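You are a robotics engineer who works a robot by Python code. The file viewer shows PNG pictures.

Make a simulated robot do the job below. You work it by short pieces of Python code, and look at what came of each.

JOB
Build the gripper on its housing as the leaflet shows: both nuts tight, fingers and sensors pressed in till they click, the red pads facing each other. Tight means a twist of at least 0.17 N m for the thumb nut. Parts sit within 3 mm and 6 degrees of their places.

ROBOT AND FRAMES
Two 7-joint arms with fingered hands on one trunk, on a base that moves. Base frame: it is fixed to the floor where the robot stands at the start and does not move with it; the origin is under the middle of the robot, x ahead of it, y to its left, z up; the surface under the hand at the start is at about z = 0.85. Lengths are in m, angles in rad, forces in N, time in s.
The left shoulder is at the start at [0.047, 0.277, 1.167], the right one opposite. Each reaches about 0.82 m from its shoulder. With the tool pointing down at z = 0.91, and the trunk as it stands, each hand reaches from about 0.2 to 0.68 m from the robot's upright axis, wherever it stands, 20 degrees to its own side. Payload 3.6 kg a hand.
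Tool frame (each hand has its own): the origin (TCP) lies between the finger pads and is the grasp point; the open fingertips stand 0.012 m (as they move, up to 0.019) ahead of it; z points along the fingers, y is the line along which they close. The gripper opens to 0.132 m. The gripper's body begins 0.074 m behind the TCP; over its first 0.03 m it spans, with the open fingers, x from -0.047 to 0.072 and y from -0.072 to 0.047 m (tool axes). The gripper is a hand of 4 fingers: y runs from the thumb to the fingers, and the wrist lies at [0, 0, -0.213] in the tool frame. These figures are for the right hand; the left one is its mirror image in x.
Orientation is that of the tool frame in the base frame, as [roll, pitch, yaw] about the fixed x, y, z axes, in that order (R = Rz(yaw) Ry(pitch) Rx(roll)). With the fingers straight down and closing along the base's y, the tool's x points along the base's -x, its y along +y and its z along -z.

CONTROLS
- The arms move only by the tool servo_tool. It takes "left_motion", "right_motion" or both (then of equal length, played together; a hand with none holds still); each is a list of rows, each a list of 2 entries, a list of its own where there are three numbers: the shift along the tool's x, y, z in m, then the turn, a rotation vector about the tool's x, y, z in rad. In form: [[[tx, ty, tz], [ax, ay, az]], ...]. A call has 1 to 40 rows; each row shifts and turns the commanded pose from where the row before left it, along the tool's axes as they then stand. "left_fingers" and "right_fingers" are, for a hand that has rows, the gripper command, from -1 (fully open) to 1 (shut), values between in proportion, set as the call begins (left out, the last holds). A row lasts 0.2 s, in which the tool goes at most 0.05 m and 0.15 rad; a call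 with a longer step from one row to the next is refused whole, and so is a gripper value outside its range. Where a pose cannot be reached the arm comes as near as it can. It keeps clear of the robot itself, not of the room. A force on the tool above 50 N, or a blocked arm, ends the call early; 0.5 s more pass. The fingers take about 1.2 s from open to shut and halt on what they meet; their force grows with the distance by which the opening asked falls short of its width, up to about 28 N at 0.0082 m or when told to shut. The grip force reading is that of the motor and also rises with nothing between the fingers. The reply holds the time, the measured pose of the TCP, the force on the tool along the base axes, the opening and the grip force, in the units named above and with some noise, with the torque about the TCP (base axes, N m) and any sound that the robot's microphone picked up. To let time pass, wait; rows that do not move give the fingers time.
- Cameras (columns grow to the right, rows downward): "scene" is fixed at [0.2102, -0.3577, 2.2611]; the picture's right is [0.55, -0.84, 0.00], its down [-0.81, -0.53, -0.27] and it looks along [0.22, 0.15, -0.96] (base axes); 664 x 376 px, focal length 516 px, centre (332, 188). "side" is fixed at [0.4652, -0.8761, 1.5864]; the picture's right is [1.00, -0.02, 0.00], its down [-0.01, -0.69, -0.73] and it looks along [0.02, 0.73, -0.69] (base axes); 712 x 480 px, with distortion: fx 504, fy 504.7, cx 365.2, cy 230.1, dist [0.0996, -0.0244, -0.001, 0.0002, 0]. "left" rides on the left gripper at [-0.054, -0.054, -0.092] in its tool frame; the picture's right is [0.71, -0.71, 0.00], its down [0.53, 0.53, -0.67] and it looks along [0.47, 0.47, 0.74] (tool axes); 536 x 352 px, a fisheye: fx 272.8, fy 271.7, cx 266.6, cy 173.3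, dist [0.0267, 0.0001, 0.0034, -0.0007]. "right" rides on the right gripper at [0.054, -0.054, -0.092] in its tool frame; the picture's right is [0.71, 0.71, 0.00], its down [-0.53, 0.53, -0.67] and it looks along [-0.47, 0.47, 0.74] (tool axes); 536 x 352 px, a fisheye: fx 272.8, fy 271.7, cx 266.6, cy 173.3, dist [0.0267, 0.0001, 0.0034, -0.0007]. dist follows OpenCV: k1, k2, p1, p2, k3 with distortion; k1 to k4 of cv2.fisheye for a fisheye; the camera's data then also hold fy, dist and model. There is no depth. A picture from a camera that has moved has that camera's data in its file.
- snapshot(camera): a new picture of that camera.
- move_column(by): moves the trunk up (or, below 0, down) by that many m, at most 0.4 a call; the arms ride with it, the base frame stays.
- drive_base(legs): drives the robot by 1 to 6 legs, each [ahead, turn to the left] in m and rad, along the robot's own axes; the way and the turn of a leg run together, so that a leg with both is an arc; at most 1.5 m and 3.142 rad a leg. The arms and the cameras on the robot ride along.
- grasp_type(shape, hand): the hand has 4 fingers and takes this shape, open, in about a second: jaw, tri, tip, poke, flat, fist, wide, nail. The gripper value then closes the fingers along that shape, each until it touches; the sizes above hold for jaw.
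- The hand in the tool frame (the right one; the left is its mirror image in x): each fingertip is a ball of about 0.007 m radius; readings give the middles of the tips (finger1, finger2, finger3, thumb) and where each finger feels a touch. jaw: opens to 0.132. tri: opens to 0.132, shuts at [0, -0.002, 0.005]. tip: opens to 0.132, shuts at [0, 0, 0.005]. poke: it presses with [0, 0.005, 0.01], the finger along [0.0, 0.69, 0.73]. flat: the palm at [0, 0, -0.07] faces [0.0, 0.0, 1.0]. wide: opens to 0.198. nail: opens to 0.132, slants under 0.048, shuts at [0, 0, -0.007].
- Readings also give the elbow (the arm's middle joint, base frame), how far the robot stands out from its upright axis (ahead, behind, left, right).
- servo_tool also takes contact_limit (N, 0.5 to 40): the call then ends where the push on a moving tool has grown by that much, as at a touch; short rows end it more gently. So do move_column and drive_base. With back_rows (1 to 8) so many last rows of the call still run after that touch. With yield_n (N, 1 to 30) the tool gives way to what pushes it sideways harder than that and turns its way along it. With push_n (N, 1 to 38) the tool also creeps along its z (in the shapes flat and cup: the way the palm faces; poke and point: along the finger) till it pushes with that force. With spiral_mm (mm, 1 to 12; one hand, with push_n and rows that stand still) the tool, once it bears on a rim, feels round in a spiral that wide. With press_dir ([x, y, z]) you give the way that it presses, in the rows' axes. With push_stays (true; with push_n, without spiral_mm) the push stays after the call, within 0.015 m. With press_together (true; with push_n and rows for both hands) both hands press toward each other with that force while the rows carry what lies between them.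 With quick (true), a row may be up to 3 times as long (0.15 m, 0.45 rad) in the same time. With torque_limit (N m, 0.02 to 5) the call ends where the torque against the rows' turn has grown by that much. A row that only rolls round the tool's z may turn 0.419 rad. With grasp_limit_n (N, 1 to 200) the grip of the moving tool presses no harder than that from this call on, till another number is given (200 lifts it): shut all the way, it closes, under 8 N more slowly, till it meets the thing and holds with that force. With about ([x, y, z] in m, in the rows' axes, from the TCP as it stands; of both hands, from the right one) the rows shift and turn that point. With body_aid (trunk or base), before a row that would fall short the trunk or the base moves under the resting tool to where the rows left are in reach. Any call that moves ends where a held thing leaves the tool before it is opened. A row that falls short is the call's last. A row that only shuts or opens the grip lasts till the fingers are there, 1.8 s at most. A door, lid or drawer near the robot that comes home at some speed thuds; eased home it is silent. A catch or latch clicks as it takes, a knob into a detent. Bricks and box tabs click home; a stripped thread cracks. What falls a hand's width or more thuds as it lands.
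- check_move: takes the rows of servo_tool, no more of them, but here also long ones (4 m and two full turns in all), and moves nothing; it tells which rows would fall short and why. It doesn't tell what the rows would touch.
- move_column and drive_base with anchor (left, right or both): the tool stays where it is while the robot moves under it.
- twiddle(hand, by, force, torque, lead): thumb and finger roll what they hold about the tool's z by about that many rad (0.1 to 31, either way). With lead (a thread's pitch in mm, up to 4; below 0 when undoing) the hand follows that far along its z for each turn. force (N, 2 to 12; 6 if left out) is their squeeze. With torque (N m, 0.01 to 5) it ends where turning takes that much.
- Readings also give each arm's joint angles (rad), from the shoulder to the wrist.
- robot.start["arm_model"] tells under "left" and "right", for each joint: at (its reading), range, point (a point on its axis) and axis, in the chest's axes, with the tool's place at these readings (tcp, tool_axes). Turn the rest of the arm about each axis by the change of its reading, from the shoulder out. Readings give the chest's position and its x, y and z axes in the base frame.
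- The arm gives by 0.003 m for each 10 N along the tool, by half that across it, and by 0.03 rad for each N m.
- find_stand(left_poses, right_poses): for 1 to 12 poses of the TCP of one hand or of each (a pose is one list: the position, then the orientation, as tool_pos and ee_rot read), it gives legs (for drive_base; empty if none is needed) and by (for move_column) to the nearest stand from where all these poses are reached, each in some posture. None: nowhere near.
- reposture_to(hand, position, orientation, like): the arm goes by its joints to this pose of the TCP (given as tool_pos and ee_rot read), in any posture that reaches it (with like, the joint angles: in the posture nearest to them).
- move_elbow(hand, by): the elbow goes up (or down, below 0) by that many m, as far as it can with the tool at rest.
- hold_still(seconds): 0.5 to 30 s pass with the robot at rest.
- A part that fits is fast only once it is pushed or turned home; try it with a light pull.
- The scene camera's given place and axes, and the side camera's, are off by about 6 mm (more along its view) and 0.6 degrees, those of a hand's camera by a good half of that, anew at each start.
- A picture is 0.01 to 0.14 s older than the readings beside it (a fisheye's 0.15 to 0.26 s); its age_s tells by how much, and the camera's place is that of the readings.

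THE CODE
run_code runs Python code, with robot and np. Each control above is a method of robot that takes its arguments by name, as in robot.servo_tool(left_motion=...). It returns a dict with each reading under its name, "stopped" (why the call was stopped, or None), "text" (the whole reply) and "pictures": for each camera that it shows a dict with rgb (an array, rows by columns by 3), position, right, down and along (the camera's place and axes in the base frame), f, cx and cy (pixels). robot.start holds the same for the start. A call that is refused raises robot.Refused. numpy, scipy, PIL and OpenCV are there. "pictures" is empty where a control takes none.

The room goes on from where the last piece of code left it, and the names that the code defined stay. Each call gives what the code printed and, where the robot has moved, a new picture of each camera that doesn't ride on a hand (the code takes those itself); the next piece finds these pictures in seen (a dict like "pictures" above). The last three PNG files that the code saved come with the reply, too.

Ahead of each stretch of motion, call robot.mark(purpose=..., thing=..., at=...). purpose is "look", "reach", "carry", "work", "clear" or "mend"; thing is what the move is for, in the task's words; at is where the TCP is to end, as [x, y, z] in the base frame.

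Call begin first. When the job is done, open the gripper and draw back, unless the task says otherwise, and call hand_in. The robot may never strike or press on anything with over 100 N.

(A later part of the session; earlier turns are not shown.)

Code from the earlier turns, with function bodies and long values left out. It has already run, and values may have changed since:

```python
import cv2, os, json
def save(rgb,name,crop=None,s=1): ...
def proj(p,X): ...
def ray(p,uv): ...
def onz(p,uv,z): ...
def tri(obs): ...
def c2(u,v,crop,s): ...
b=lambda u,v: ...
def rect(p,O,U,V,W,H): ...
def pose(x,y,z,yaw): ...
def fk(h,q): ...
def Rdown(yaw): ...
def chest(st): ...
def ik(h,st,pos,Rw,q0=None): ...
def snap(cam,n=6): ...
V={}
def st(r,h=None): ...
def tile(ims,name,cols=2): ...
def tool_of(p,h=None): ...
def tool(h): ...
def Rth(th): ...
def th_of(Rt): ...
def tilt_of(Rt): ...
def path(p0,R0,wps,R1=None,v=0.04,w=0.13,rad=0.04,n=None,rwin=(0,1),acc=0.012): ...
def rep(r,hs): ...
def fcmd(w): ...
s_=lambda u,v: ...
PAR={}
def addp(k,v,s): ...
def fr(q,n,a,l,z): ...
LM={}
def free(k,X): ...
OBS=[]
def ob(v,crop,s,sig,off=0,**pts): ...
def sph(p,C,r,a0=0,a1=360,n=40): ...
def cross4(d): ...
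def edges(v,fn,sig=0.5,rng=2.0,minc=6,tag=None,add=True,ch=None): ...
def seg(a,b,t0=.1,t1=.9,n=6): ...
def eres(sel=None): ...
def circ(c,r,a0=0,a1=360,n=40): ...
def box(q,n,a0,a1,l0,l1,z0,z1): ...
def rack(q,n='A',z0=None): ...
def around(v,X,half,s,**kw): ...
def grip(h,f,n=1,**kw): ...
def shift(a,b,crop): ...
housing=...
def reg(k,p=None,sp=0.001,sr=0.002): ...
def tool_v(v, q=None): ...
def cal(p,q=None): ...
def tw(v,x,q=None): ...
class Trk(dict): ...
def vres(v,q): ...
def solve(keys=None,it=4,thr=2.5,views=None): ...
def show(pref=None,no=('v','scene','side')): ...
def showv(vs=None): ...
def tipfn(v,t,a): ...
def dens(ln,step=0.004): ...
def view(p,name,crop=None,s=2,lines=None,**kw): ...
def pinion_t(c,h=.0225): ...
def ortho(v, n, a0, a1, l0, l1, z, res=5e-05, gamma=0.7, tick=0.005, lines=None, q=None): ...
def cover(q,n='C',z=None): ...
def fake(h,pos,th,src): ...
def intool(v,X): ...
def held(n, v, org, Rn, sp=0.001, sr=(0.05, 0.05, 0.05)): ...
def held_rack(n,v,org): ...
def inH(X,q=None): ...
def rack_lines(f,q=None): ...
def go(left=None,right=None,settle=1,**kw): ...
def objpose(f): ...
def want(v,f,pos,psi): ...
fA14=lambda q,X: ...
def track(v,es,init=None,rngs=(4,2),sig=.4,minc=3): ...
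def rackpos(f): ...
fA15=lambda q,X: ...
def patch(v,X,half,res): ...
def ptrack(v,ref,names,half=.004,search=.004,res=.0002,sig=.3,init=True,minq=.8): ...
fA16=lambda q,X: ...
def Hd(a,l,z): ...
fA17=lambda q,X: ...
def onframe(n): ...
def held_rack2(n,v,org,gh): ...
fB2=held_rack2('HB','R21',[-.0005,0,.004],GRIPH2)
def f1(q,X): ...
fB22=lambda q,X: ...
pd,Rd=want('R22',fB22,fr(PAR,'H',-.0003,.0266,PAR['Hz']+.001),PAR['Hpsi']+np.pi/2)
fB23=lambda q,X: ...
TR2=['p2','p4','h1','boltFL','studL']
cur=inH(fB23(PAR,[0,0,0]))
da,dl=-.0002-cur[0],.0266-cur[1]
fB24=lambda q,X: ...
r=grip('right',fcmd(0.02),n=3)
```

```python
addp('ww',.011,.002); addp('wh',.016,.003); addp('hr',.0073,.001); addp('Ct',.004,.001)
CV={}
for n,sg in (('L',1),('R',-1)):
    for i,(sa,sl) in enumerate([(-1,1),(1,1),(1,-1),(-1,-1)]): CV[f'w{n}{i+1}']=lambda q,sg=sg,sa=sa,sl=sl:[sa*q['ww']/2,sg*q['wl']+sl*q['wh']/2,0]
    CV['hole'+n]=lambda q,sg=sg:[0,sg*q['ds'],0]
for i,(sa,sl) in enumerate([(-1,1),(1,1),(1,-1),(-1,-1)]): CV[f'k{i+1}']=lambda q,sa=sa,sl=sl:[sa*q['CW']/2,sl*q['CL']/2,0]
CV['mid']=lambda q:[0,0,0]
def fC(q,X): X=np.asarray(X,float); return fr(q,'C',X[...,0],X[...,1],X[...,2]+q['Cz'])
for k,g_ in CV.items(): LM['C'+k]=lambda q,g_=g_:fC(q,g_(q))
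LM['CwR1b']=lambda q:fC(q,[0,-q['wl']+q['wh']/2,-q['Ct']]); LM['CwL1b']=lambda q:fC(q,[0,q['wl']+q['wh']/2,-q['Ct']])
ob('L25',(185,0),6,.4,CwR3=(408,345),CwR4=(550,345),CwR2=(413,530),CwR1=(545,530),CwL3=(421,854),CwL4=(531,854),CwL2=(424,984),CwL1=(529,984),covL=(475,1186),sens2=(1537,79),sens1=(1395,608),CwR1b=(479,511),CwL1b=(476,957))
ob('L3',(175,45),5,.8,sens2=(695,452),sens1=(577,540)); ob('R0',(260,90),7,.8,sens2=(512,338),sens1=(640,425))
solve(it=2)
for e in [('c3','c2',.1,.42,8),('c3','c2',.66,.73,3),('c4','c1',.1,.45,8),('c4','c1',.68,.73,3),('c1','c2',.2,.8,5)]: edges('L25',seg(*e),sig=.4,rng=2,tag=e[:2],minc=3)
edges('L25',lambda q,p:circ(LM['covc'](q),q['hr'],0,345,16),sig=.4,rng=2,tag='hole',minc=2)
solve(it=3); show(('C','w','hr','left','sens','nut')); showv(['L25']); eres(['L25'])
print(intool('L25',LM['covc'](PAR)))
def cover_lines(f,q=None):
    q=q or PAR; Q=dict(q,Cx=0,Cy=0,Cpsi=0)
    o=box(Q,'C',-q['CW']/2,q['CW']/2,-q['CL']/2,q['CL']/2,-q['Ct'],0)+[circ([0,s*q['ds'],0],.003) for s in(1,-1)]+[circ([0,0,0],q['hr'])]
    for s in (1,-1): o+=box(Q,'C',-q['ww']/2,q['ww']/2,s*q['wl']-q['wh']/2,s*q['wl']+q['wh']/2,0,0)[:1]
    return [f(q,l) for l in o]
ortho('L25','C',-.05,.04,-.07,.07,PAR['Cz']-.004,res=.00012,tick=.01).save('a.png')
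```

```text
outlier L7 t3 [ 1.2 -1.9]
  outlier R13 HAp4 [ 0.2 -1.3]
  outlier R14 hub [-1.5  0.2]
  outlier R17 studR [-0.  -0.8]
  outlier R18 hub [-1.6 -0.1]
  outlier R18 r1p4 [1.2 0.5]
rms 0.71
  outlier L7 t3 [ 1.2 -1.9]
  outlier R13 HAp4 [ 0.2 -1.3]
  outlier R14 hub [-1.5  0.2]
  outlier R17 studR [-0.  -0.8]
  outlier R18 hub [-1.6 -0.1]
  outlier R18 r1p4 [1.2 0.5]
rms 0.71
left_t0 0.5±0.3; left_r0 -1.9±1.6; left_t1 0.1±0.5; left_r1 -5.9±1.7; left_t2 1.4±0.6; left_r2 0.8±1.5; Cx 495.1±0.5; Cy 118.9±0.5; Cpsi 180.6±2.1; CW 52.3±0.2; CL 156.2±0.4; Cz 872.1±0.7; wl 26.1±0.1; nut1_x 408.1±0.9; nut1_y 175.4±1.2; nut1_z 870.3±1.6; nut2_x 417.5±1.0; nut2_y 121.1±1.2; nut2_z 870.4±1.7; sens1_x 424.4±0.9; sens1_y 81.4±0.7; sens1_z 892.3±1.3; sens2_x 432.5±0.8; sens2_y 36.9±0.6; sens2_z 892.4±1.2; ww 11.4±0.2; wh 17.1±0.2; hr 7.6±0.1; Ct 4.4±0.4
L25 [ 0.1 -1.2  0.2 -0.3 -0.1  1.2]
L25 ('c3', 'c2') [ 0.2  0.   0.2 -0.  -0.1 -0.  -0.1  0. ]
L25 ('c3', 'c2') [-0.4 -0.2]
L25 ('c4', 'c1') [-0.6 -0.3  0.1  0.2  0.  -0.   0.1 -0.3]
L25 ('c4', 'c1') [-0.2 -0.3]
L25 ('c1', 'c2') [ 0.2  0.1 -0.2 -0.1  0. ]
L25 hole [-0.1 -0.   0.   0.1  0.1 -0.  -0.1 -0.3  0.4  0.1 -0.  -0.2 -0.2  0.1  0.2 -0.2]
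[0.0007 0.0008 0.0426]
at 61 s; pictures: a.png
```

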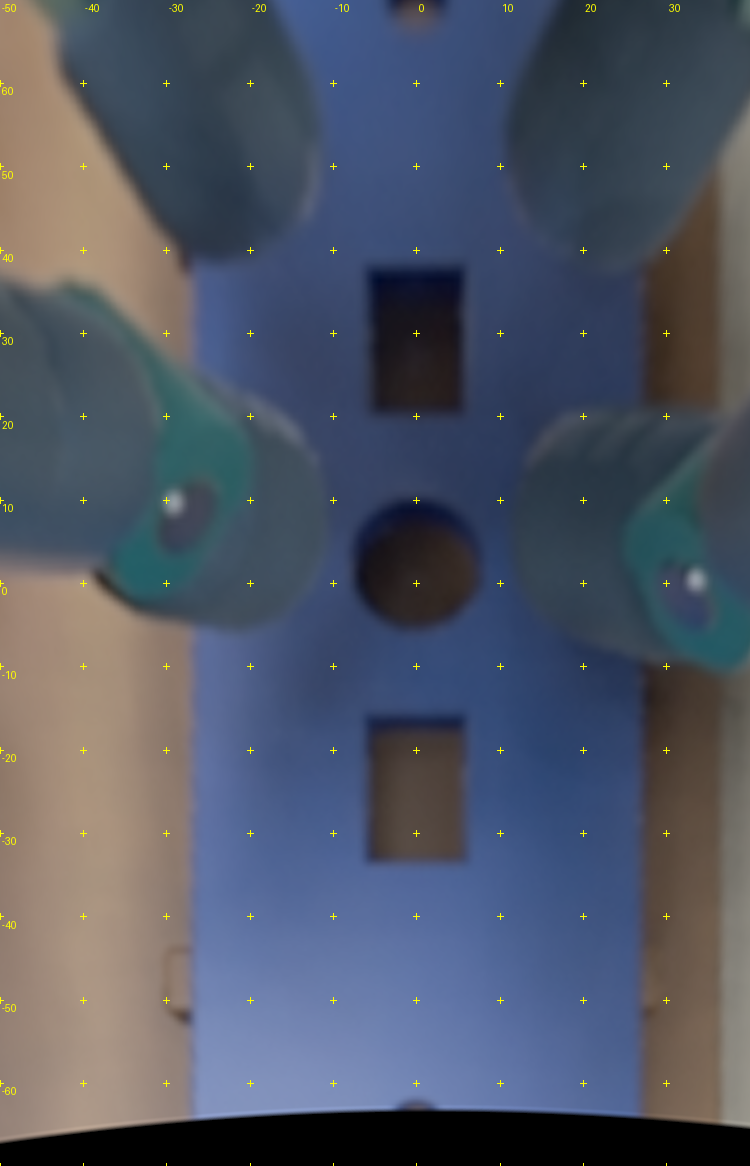

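```python
pr=tool('right')[0]; Wp=fr(PAR,'H',0,-.2,0.99); pd=fr(PAR,'C',0,0,0.875)
spR=dict(wps=[[pr[0],pr[1],0.995],Wp],R=Rth(PAR['Hpsi']+np.pi/4),rad=0.04,rwin=(0.2,1),v=0.03)
spL=dict(view='L25',wps=[pd+[0,0,.02],pd],R=Rth(PAR['Cpsi']-np.pi/4),f=fcmd(0.102),rad=.005,rwin=(0,.5))
c=go(left=spL,right=spR,check=True); print(c)
if c.startswith('every row'):
    robot.mark(purpose='reach',thing='cover',at=list(pd))
    r=go(left=spL,right=spR,settle=3); print(r['left_fingertips'])
    reg('L26',snap('left'),sp=.0012); reg('R26',snap('right'),sp=.0012)
    ptrack('L26','L25',['CwR3','CwR4','CwR1','CwR2','CwL3','CwL4','covc','covL','sens1'],half=.003)
    print(intool('L26',LM['covc'](PAR)),np.degrees(th_of(tool_v('L26')[1])-PAR['Cpsi']))
    view(cal(V['L26']),'a.png',s=3,lines=cover_lines(fC),gamma=.8); view(cal(V['R26']),'b.png',(180,160,360,300),s=7,gamma=.8)
```

```text
every row is in reach
left fingertips at the last pose, as now bent (base frame): [[0.511, 0.108, 0.868], [0.506, 0.136, 0.868], [0.477, 0.132, 0.868], [0.482, 0.102, 0.868]]
right fingertips at the last pose, as now bent (base frame): [[0.576, -0.494, 0.999], [0.608, -0.402, 0.984], [0.667, -0.326, 0.999], [0.636, -0.417, 0.985]]
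t 64.1 stopped: None
   ["left joints allow a turn about the tool's z of: [1.745, -4.189]", "right joints allow a turn about the tool's z of: [4.189, -1.745]"]
   left [0.494  0.1208 0.8739] th -34.84 tilt [-0.0014 -0.0007] F [0.4, -0.3, 0.0] M [0.01, 0.01, -0.01] w 0.1001 g 0.0
   right [ 0.6212 -0.4095  0.9899] th 61.96 tilt [-0.0065 -0.0033] F [0.6, 0.3, 0.8] M [0.0, -0.03, -0.01] w 0.0183 g 0.0
[[-0.0564, -0.0002, 0.0056], [-0.0005, 0.0576, 0.0053], [0.0568, 0.0001, 0.0054], [-0.0004, -0.0576, 0.0048]]
rms 0.74
rms 0.72
['CwR3 0.99 (-0.0,0.0)', 'CwR4 0.99 (0.1,-0.0)', 'CwR1 0.98 (0.1,0.1)', 'CwR2 0.96 (-0.1,-0.2)', 'CwL3 0.98 (0.0,0.1)', 'CwL4 0.98 (-0.1,0.2)', 'covc lost 0.54', 'covL 0.87 (0.0,-0.4)', 'sens1 lost 0.63']
L26 [ 0.6 -1.   0.6  0.3 -0.  -0.5]
[-0.0009 -0.0004  0.0024] -45.219218423412514
at 64 s; pictures: scene, side, a.png, b.png
```

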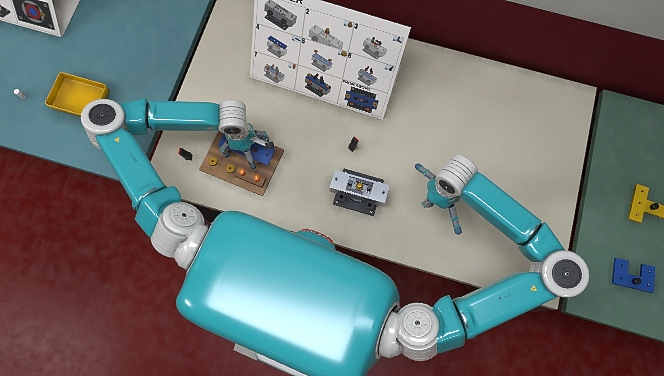

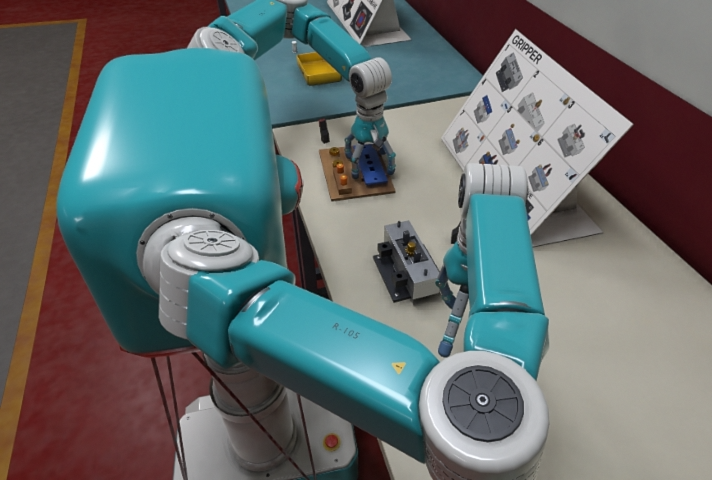

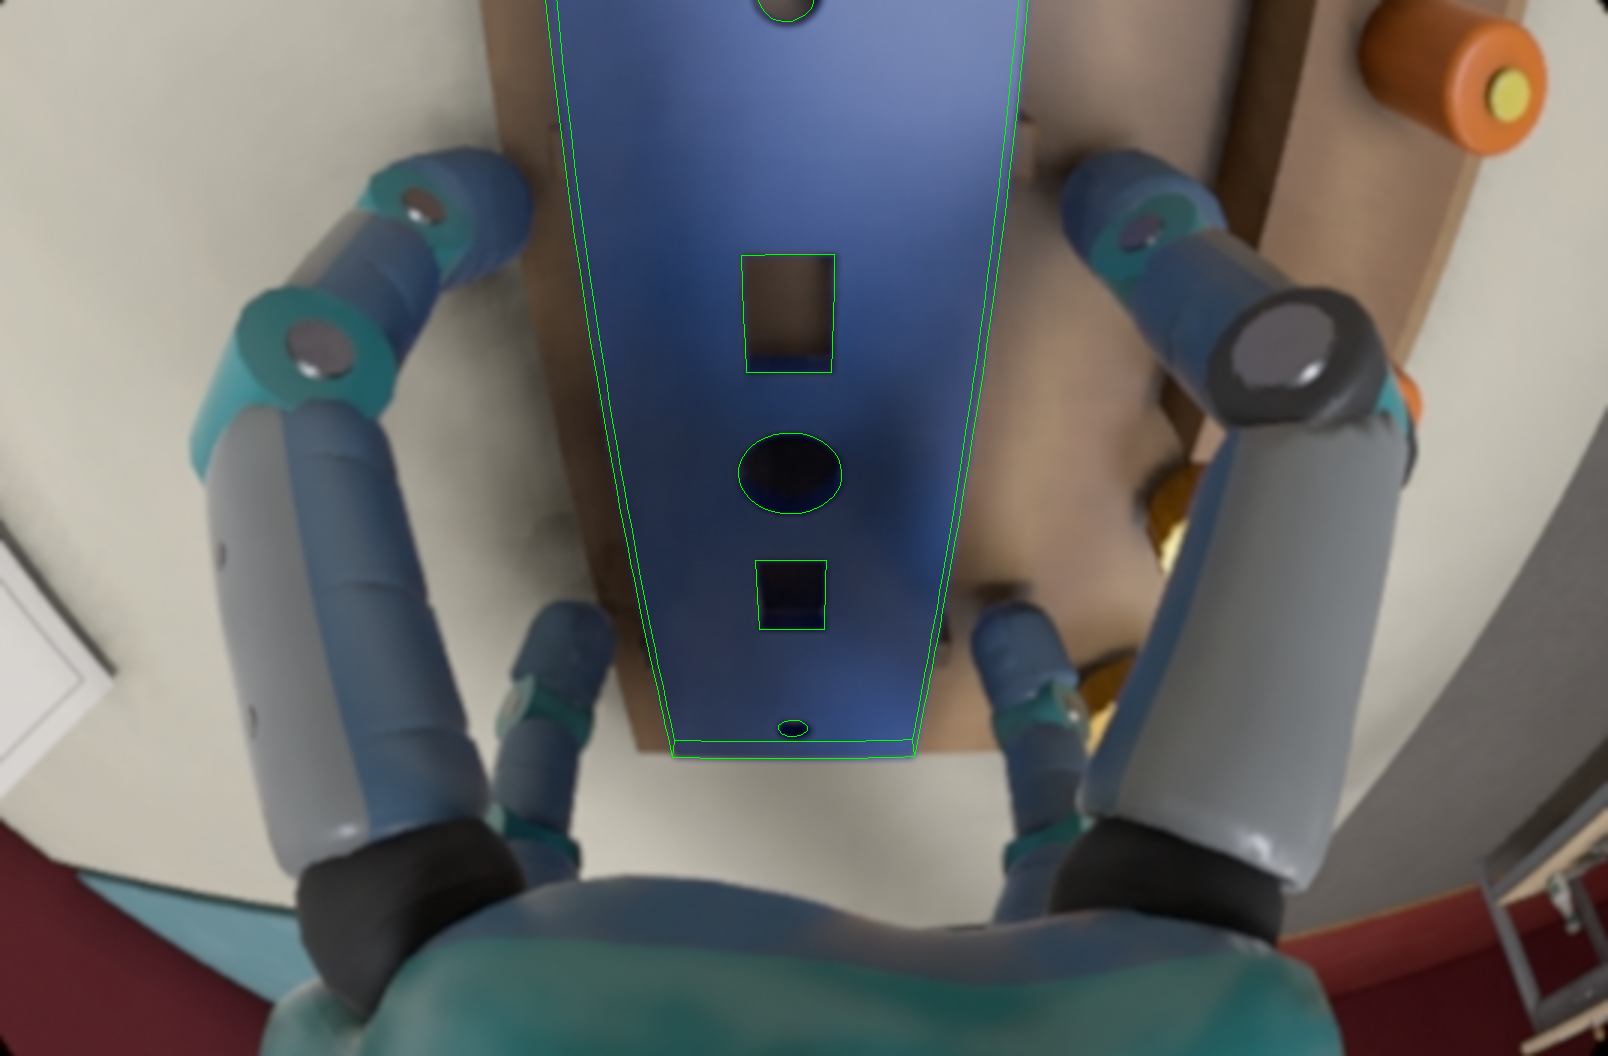

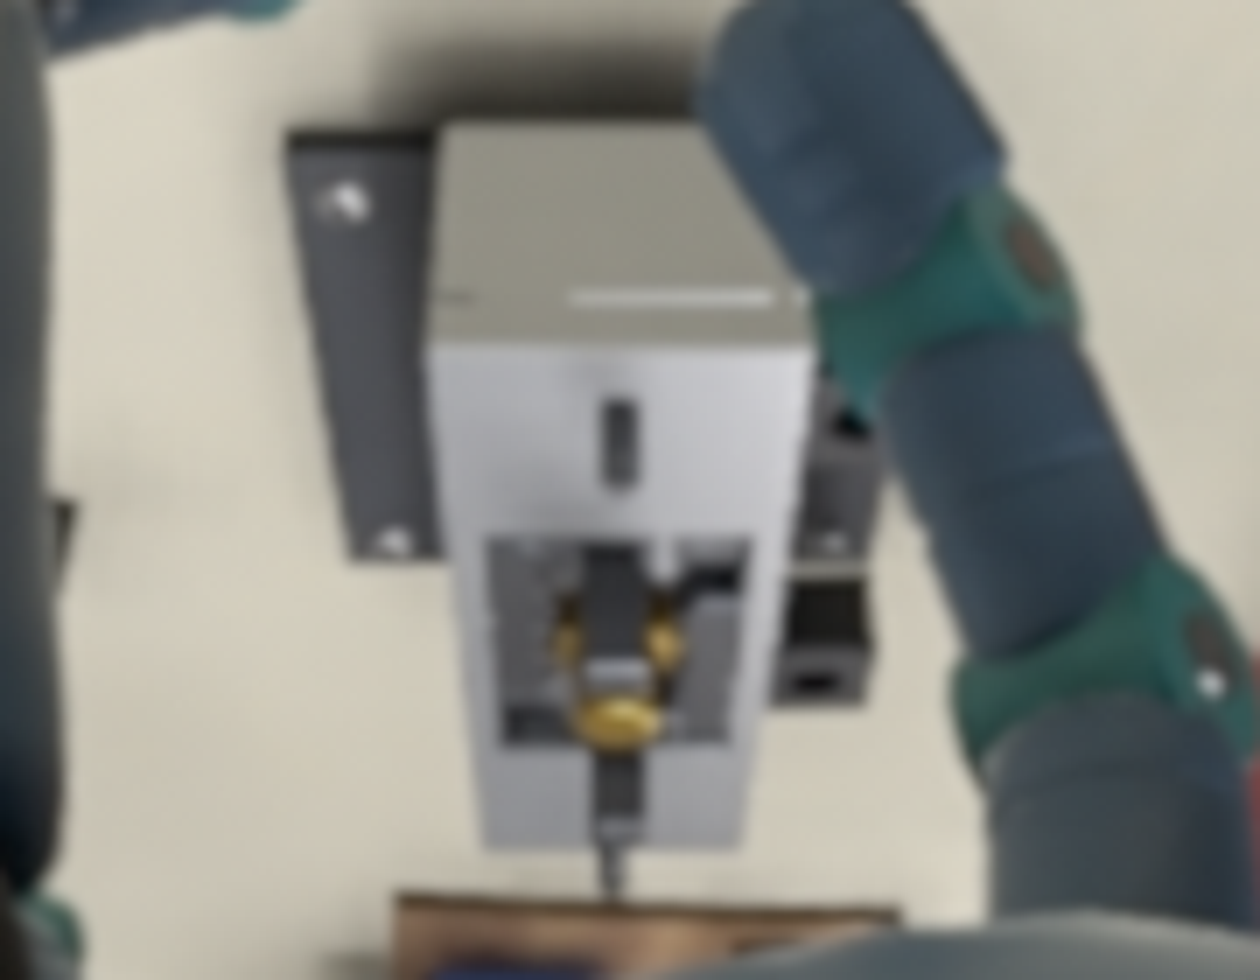

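```python
r=grip('left',1.0,n=1,grasp_limit_n=14)
reg('L27',snap('left'),sp=.0012)
for k in ('t0','t1','t2','r0','r1','r2'): PAR['vL27_'+k]=PAR['vL26_'+k]
view(cal(V['L27']),'a.png',s=3,lines=cover_lines(fC),gamma=.8)
```

```text
t 66.4 stopped: None
   ["left joints allow a turn about the tool's z of: [1.745, -4.189]"]
   left [0.495  0.1214 0.8724] th -34.92 tilt [-0.0003 -0.0009] F [0.1, 0.5, 0.6] M [-0.01, 0.02, -0.03] w 0.0387 g 13.6
   tips [[-0.0133, -0.0003, -0.0003], [0.0008, 0.0113, -0.0025], [0.0131, -0.0008, -0.0011], [0.0001, -0.0179, 0.0001]] {'left_touch': [[-0.038, -0.0048, -0.0446], None, [0.012, 0.0025, -0.0066], None]}
at 66 s; pictures: scene, side, a.png
```

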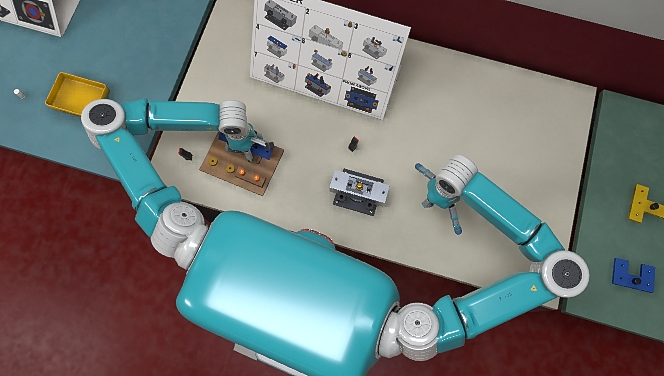

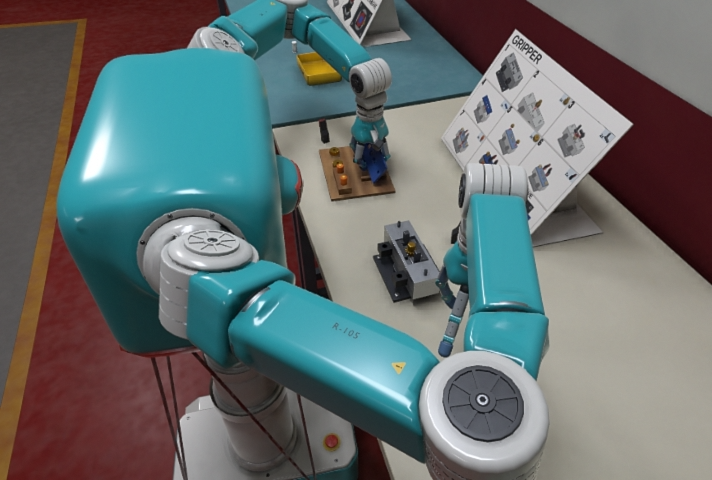

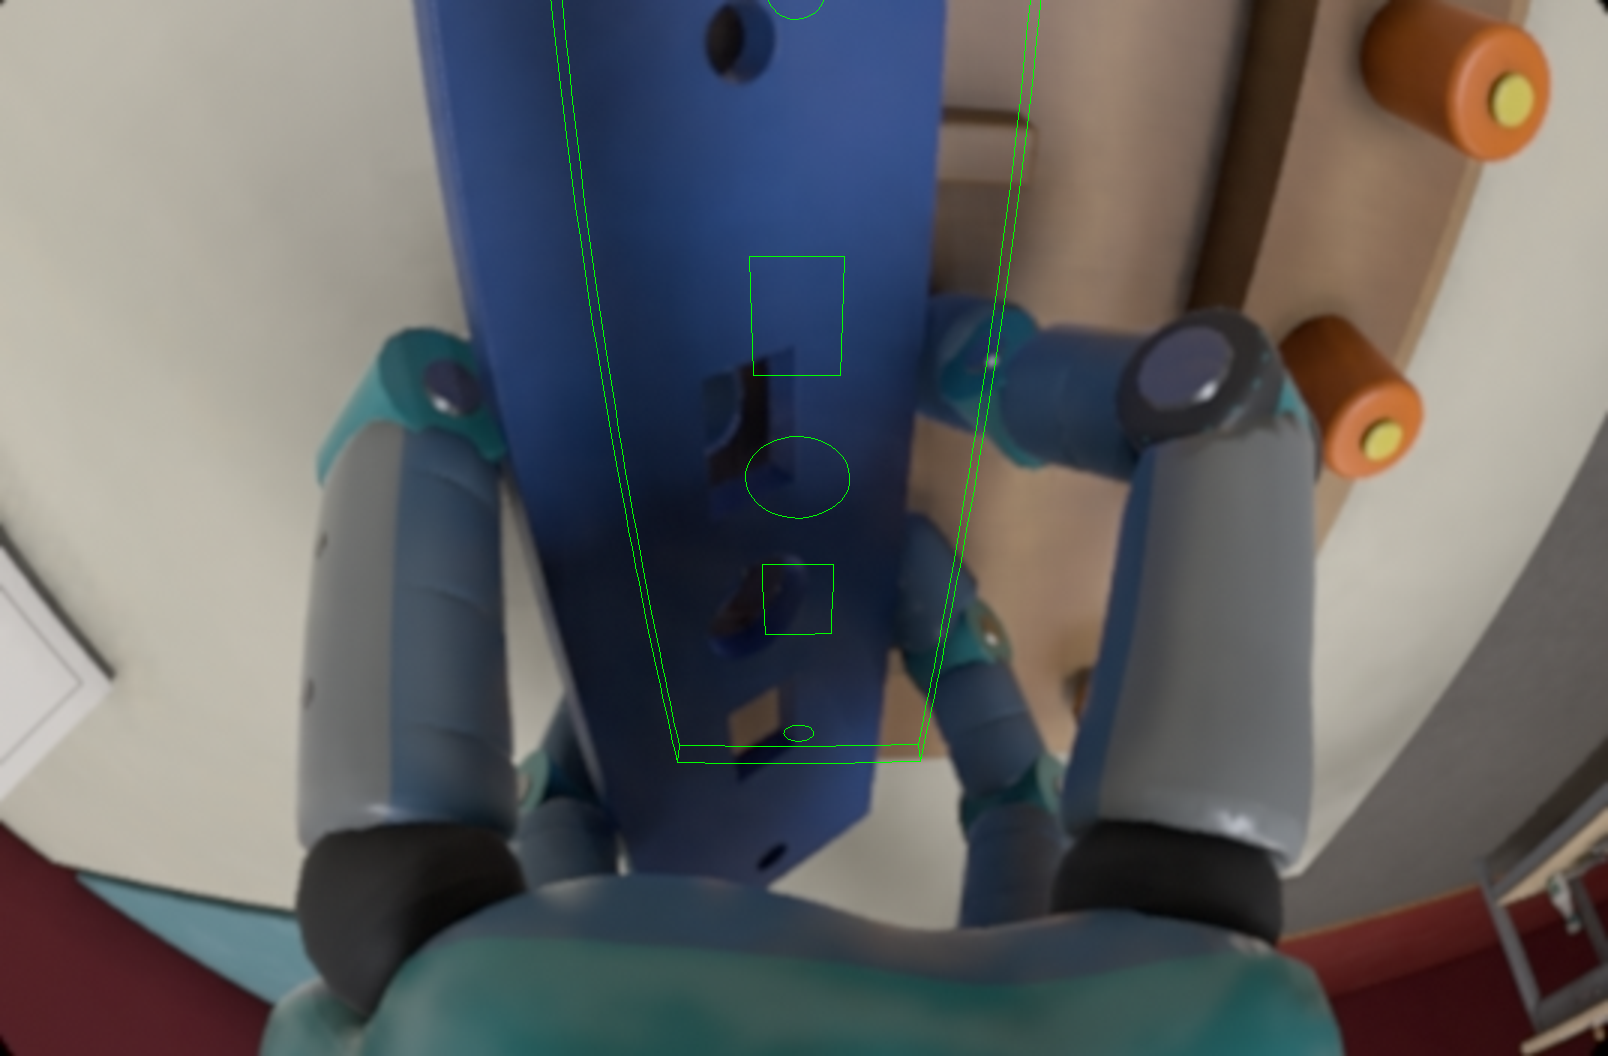

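```python
robot.mark(purpose='mend',thing='cover: let it down on its supports again',at=list(tool('left')[0]))
r=robot.hold_still(seconds=0.5); rep(r,['left']); print(r['left_fingertips'],r['left_touch'])
reg('L28',snap('left'),sp=.0012); reg('D28',snap('side')); reg('S28',snap('scene')); reg('R28',snap('right'))
view(V['L28'],'a.png',s=2.5,gamma=.6)
tile([view(V['D28'],None,(310,120,420,210),8,gamma=.8),view(V['S28'],None,(190,105,300,200),8,gamma=.8)],'b.png')
```

```text
t 66.9 stopped: None
   left [0.495  0.1214 0.8725] th -34.91 tilt [-0.0003 -0.0008] F [-0.4, -0.8, -0.5] M [-0.03, -0.03, 0.01] w 0.0279 g 6.5
[[-0.009, -0.0003, -0.0004], [0.0, 0.0093, -0.0015], [0.0088, 0.0002, 0.0], [0.0004, -0.0129, 0.0008]] [None, None, [0.0086, 0.0024, -0.0054], None]
at 67 s; pictures: scene, side, a.png, b.png
```

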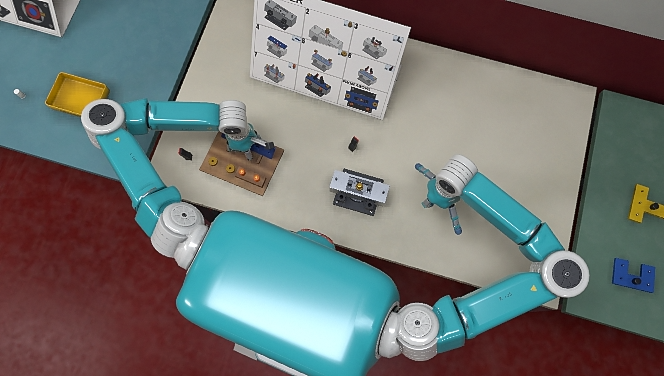

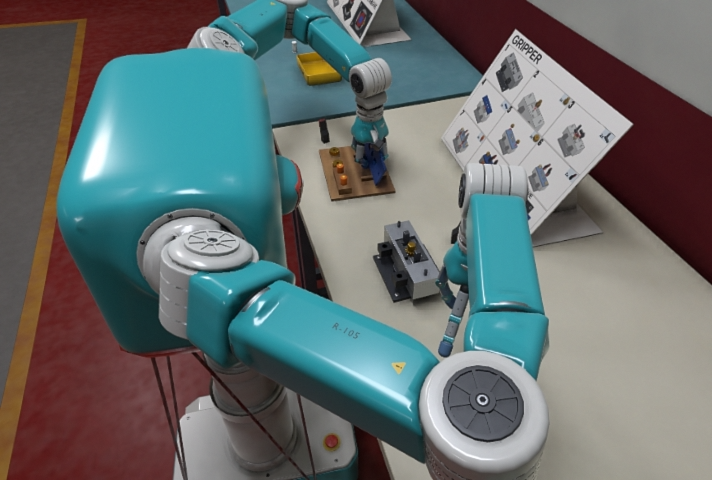

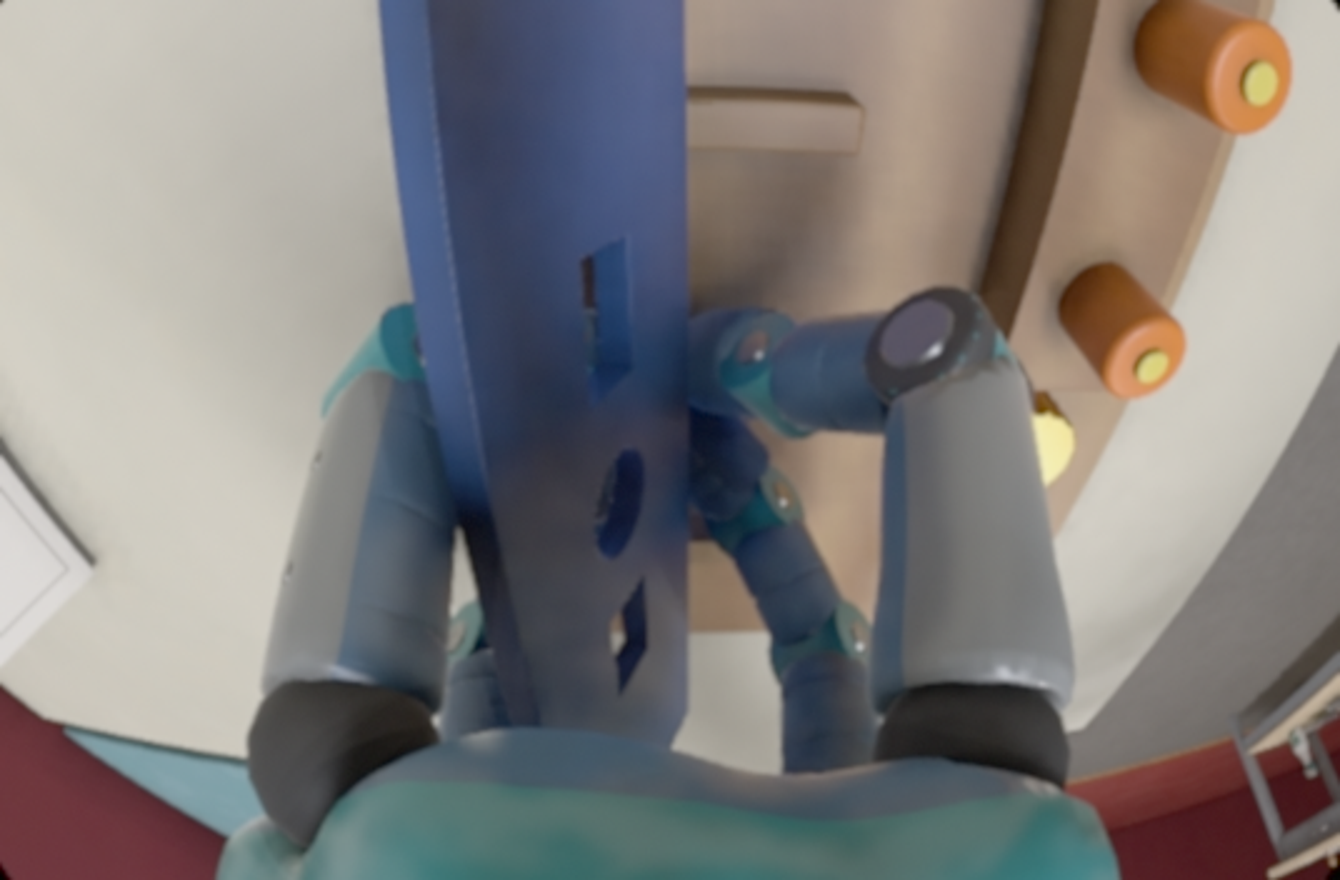

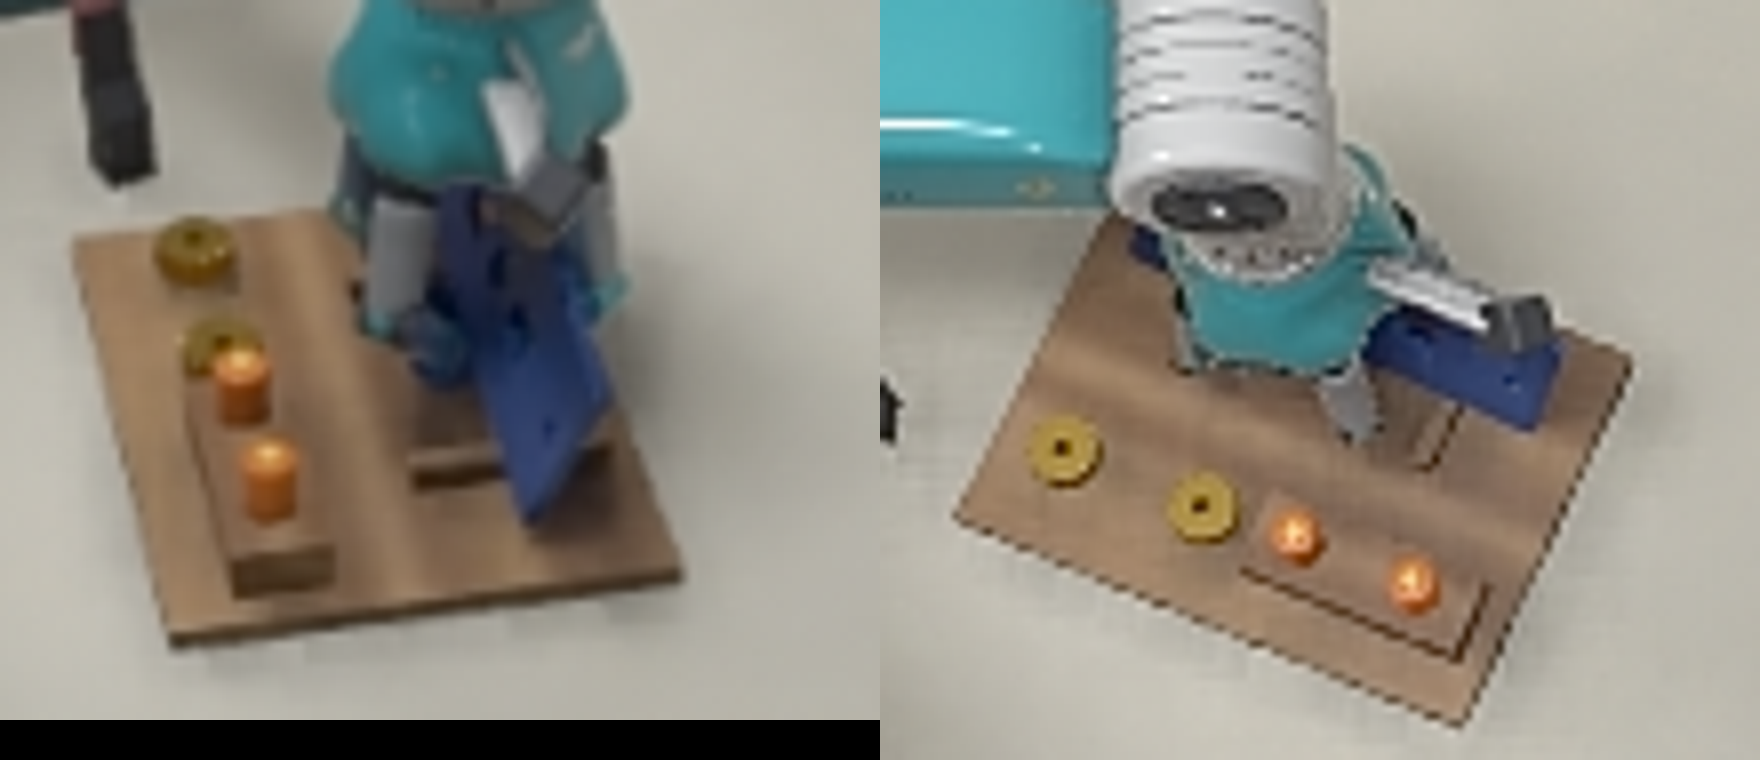

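```python
def inC(X,n='C'):
    q=PAR; X=np.asarray(X); c,s=np.cos(q[n+'psi']),np.sin(q[n+'psi']); d=X-[q[n+'x'],q[n+'y'],0]
    return np.stack([c*d[...,0]+s*d[...,1],-s*d[...,0]+c*d[...,1],d[...,2]],-1)
C0={k:PAR[k] for k in('Cx','Cy','Cpsi','Cz')}
def freecover(n,t,rv):
    for i in range(3): addp(f'{n}_t{i}',t[i],.03); addp(f'{n}_r{i}',rv[i],.5)
    def f(q,X):
        Y=np.asarray(X,float)@cv2.Rodrigues(np.array([q[f'{n}_r{i}'] for i in range(3)]))[0].T+np.array([q[f'{n}_t{i}'] for i in range(3)])
        return fr(C0,'C',Y[...,0],Y[...,1],Y[...,2]+C0['Cz'])
    for k,g_ in CV.items(): LM[n+k]=lambda q,g_=g_:f(q,g_(q))
    return f
fT=freecover('T1',[.01,0,.025],[0,-1.0,0])
for k in ('t0','t1','t2','r0','r1','r2'): PAR['vL28_'+k]=PAR['vL26_'+k]
ob('L28',(0,0),2.5,1,T1wR3=(581,258),T1wR4=(629,236),T1wR1=(631,372),T1wR2=(594,405),T1mid=(620,502),T1wL3=(612,620),T1wL4=(646,577),T1wL1=(647,648),T1wL2=(620,695),T1k1=(689,712))
ob('D28',(310,120),8,1,T1k4=(527,520),T1holeR=(549,427))
solve(keys=[k for k in PAR if k.startswith('T1_')],views=['L28','D28'],it=8); show('T1')
for k in ('k1','k2','k3','k4','mid'): print(k,inC(LM['T1'+k](PAR))*1000)
view(cal(V['L28']),'a.png',s=2,gamma=.6,lines=cover_lines(fT))
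OBS[:]=[o for o in OBS if not o[1].startswith('T1')]
print('bar',[inC(onz(cal(V['L28']),c2(u,v,(0,0),2.5),PAR['Cz']-.0044))*1000 for u,v in((862,108),(857,153))])
```

```text
rms 0.72
T1_t0 5.8±0.1; T1_r0 199.1±8.7; T1_t1 -6.6±0.5; T1_r1 -1178.4±17.5; T1_t2 30.4±0.5; T1_r2 -111.6±5.5
k1 [ -5.4736  74.7433 895.4129]
k2 [ 14.3994  64.7708 942.801 ]
k3 [ 17.0895 -87.8704 909.5507]
k4 [ -2.7835 -77.898  862.1626]
mid [  5.8079  -6.5636 902.4818]
bar [array([-28.3636, -50.4943, 867.6582]), array([-28.471 , -43.4708, 867.6582])]
at 67 s; pictures: a.png
```

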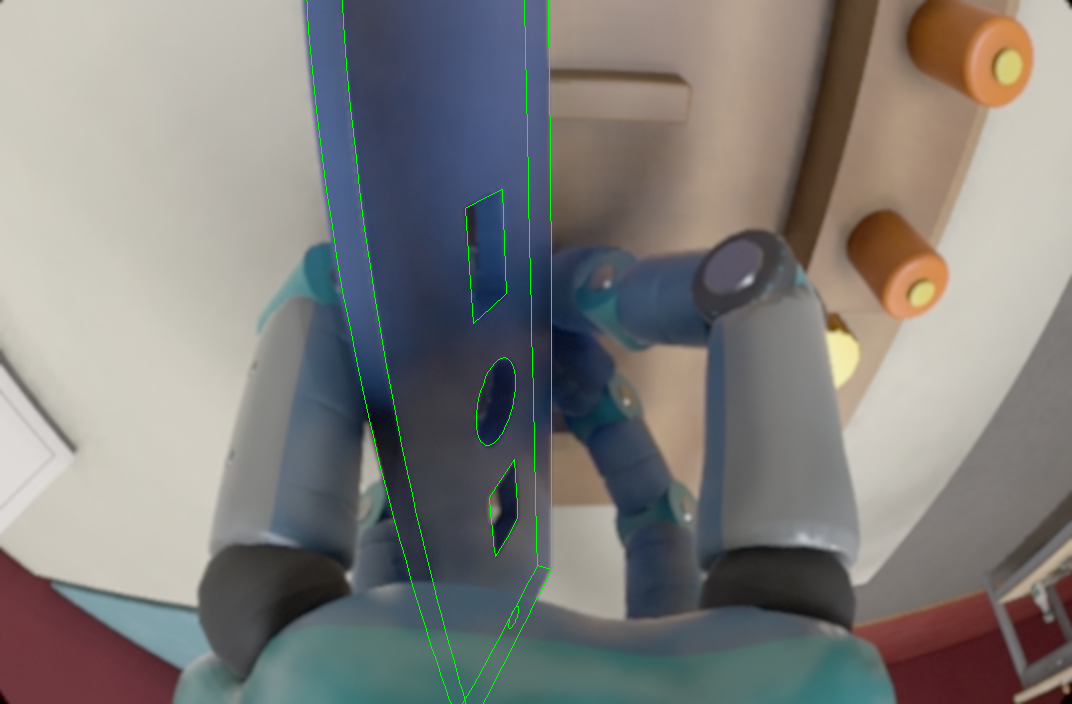

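```python
def Cd(a,l,z): return fr(PAR,'C',a,l,z)-fr(PAR,'C',0,0,0)
r=go(left=dict(wps=[Cd(-.016,0,0)],rel=True,v=0.005,f=fcmd(0.018)),settle=2); print(r['left_fingertips'],r['left_touch'])
a_=snap('left',3); d_=snap('side',3)
tile([view(a_,None,s=1.7,gamma=.6),view(d_,None,(310,120,420,210),7,gamma=.8)],'a.png')
```

```text
t 68.8 stopped: None
   ["left joints allow a turn about the tool's z of: [1.745, -4.189]"]
   left [0.478  0.1174 0.8746] th -34.93 tilt [-0.0011 -0.0002] F [-0.3, -0.1, -0.3] M [0.01, -0.04, 0.01] w 0.0145 g 1.0
[[-0.0107, -0.0001, 0.004], [0.0, 0.0105, 0.0042], [0.0094, -0.0008, 0.0038], [-0.0002, -0.0129, 0.0049]] [None, None, [0.0075, 0.0032, -0.0007], None]
at 69 s; pictures: scene, side, a.png
```

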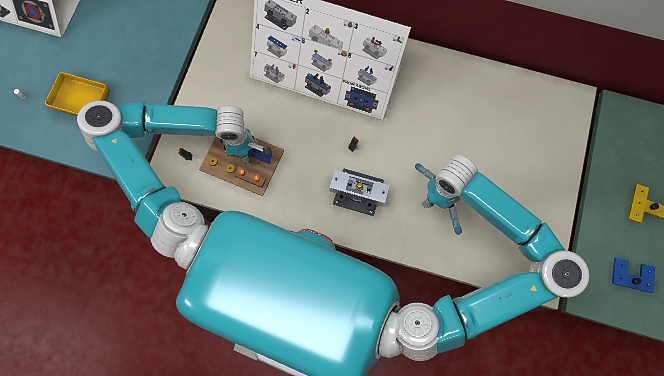

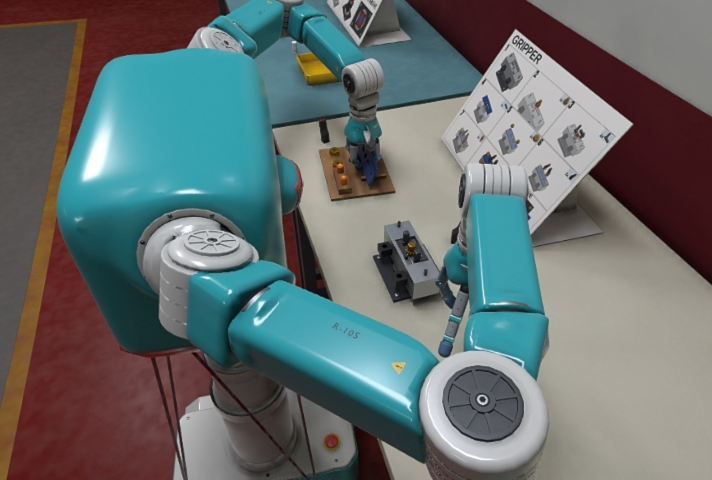

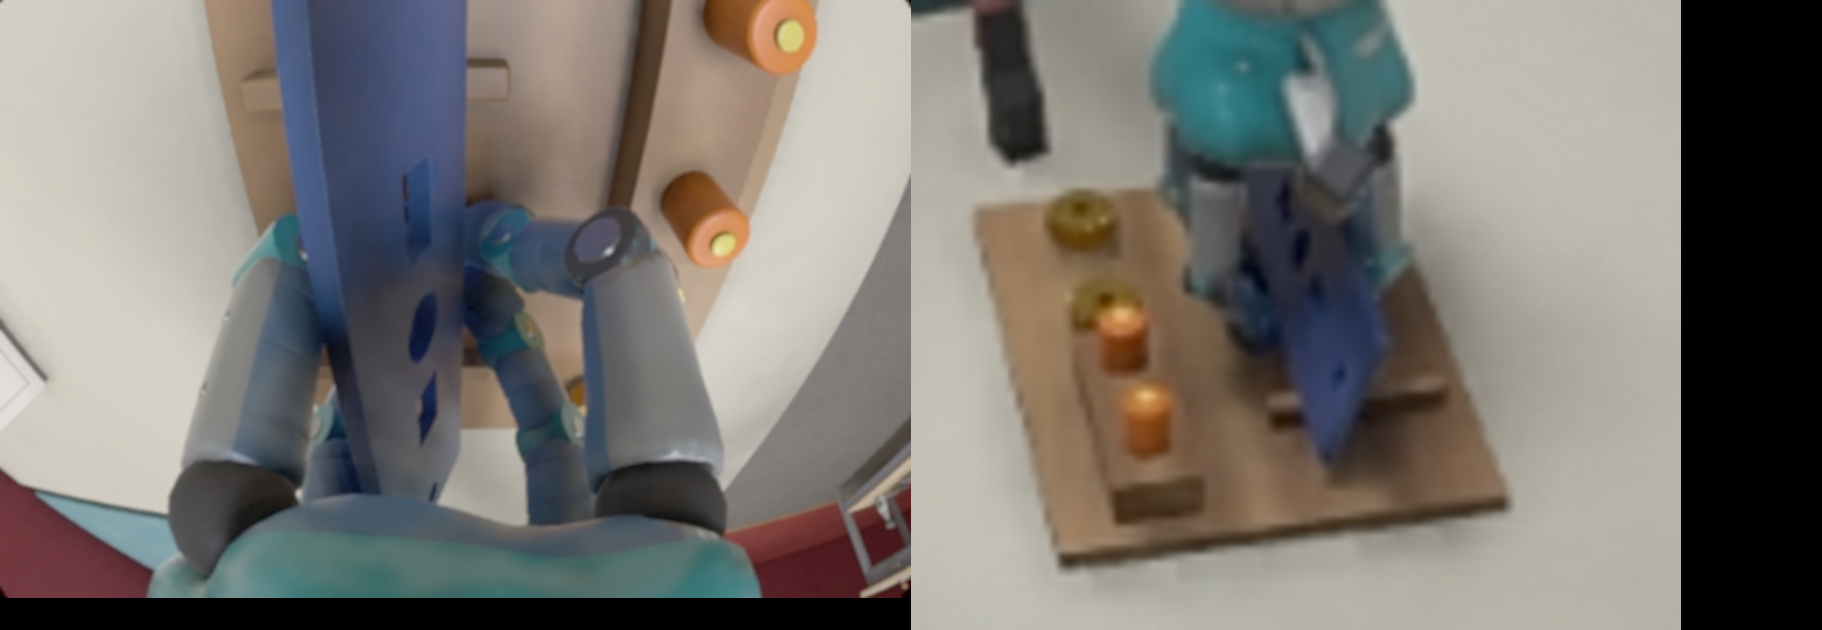

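```python
r=grip('left',fcmd(0.032),n=3)
a_=snap('left',3); d_=snap('side',3)
tile([view(a_,None,s=1.7,gamma=.6),view(d_,None,(310,120,420,210),7,gamma=.8)],'a.png')
```

```text
t 70.1 stopped: None
   ["left joints allow a turn about the tool's z of: [1.745, -4.189]"]
   left [0.4781 0.1172 0.8749] th -34.96 tilt [-0.0008  0.    ] F [0.2, -0.2, 0.2] M [0.0, -0.01, 0.0] w 0.0309 g 0.0
   tips [[-0.0214, 0.0001, 0.0063], [0.0001, 0.0226, 0.0055], [0.0231, -0.0001, 0.0054], [0.0006, -0.0212, 0.0056]] {}
at 70 s; pictures: scene, side, a.png
```

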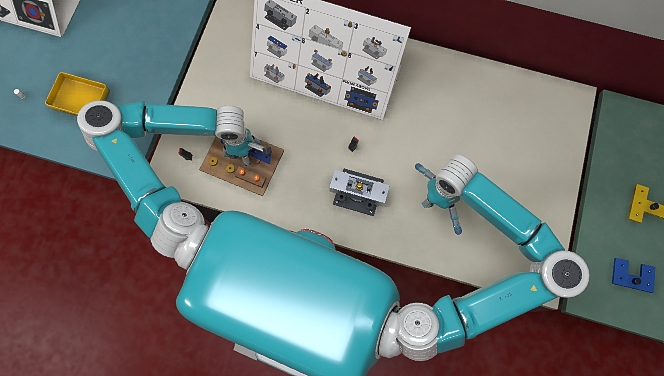

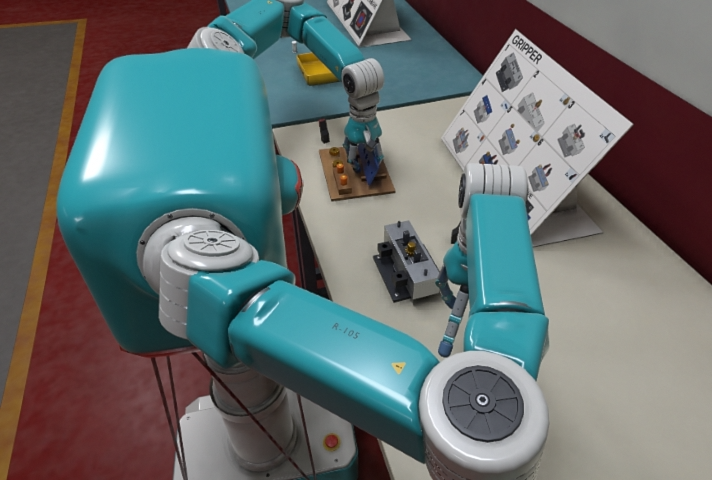

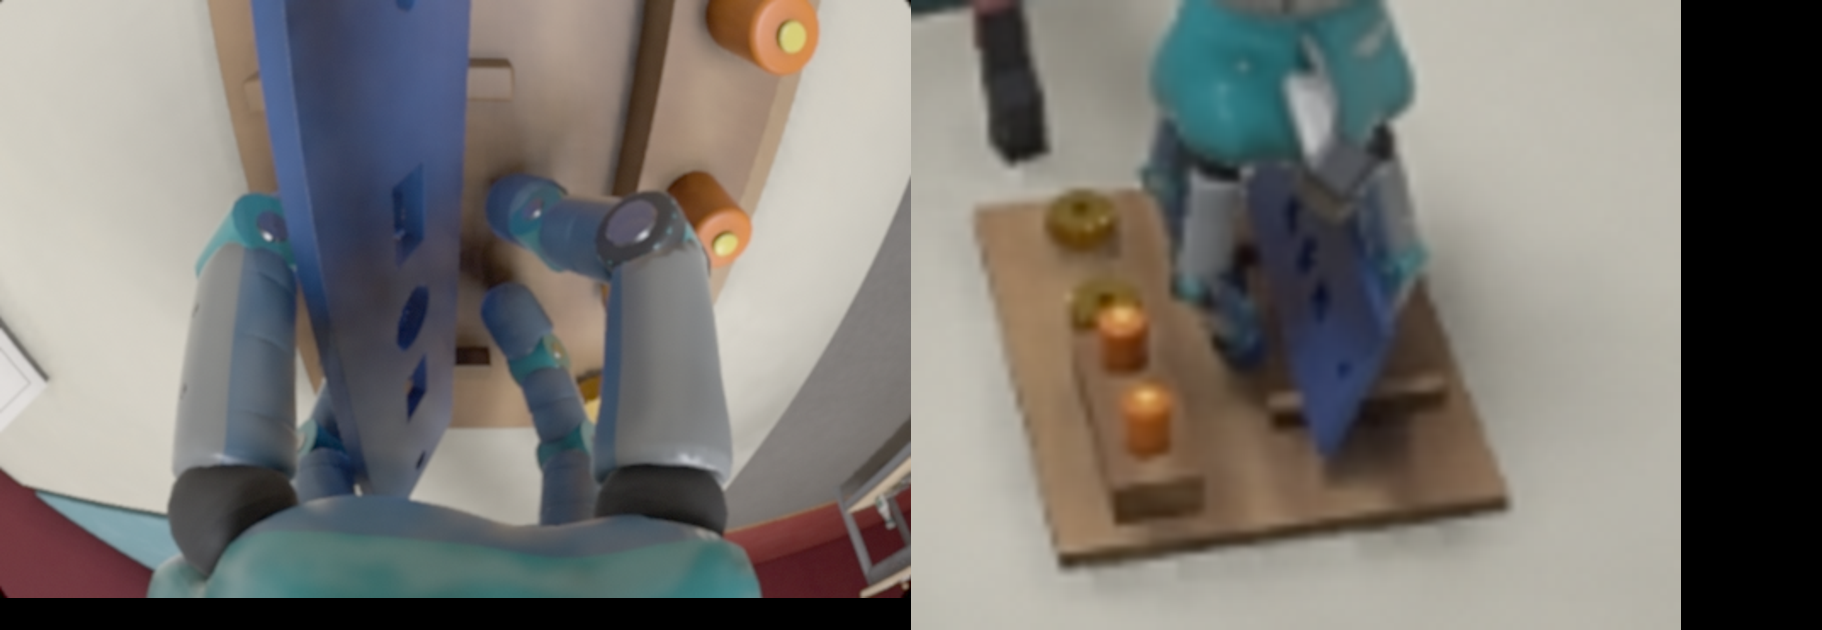

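```python
ims=[]
for w,da in ((0.05,.006),(0.07,.006),(0.088,.005),(0.108,.004)):
    r=go(left=dict(wps=[Cd(da,0,0)],rel=True,v=0.003,f=fcmd(w)),settle=1 if w<.1 else 3); print(r.get('left_touch'))
    ims.append(view(snap('left',2),None,s=1.6,gamma=.7))
tile(ims,'a.png')
```

```text
t 71.7 stopped: None
   ["left joints allow a turn about the tool's z of: [1.745, -4.189]"]
   left [0.4845 0.1197 0.8737] th -34.83 tilt [-0.0003 -0.0001] F [0.5, 0.9, 0.1] M [-0.01, -0.01, 0.0] w 0.0487 g 0.1
None
t 73.6 stopped: None
   ["left joints allow a turn about the tool's z of: [1.745, -4.189]"]
   left [0.4901 0.1195 0.8745] th -34.95 tilt [-0.0004 -0.0006] F [-0.2, -0.7, -0.2] M [-0.01, 0.05, -0.01] w 0.0702 g 0.0
[[-0.0431, -0.0047, -0.0053], [0.0039, 0.0433, -0.0052], [0.038, 0.0039, 0.0041], [-0.0041, -0.0383, 0.0025]]
t 74.5 stopped: None
   ["left joints allow a turn about the tool's z of: [1.745, -4.189]"]
   left [0.4969 0.1205 0.8744] th -35.01 tilt [-0.0003 -0.0005] F [0.0, -0.5, -0.8] M [0.02, 0.02, 0.0] w 0.0889 g 0.0
None
t 75.6 stopped: None
   ["left joints allow a turn about the tool's z of: [1.745, -4.189]"]
   left [0.4994 0.122  0.8754] th -34.93 tilt [-0.002   0.0017] F [-0.7, -0.2, 1.1] M [0.0, 0.02, -0.01] w 0.1052 g 0.0
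None
at 76 s; pictures: scene, side, a.png
```

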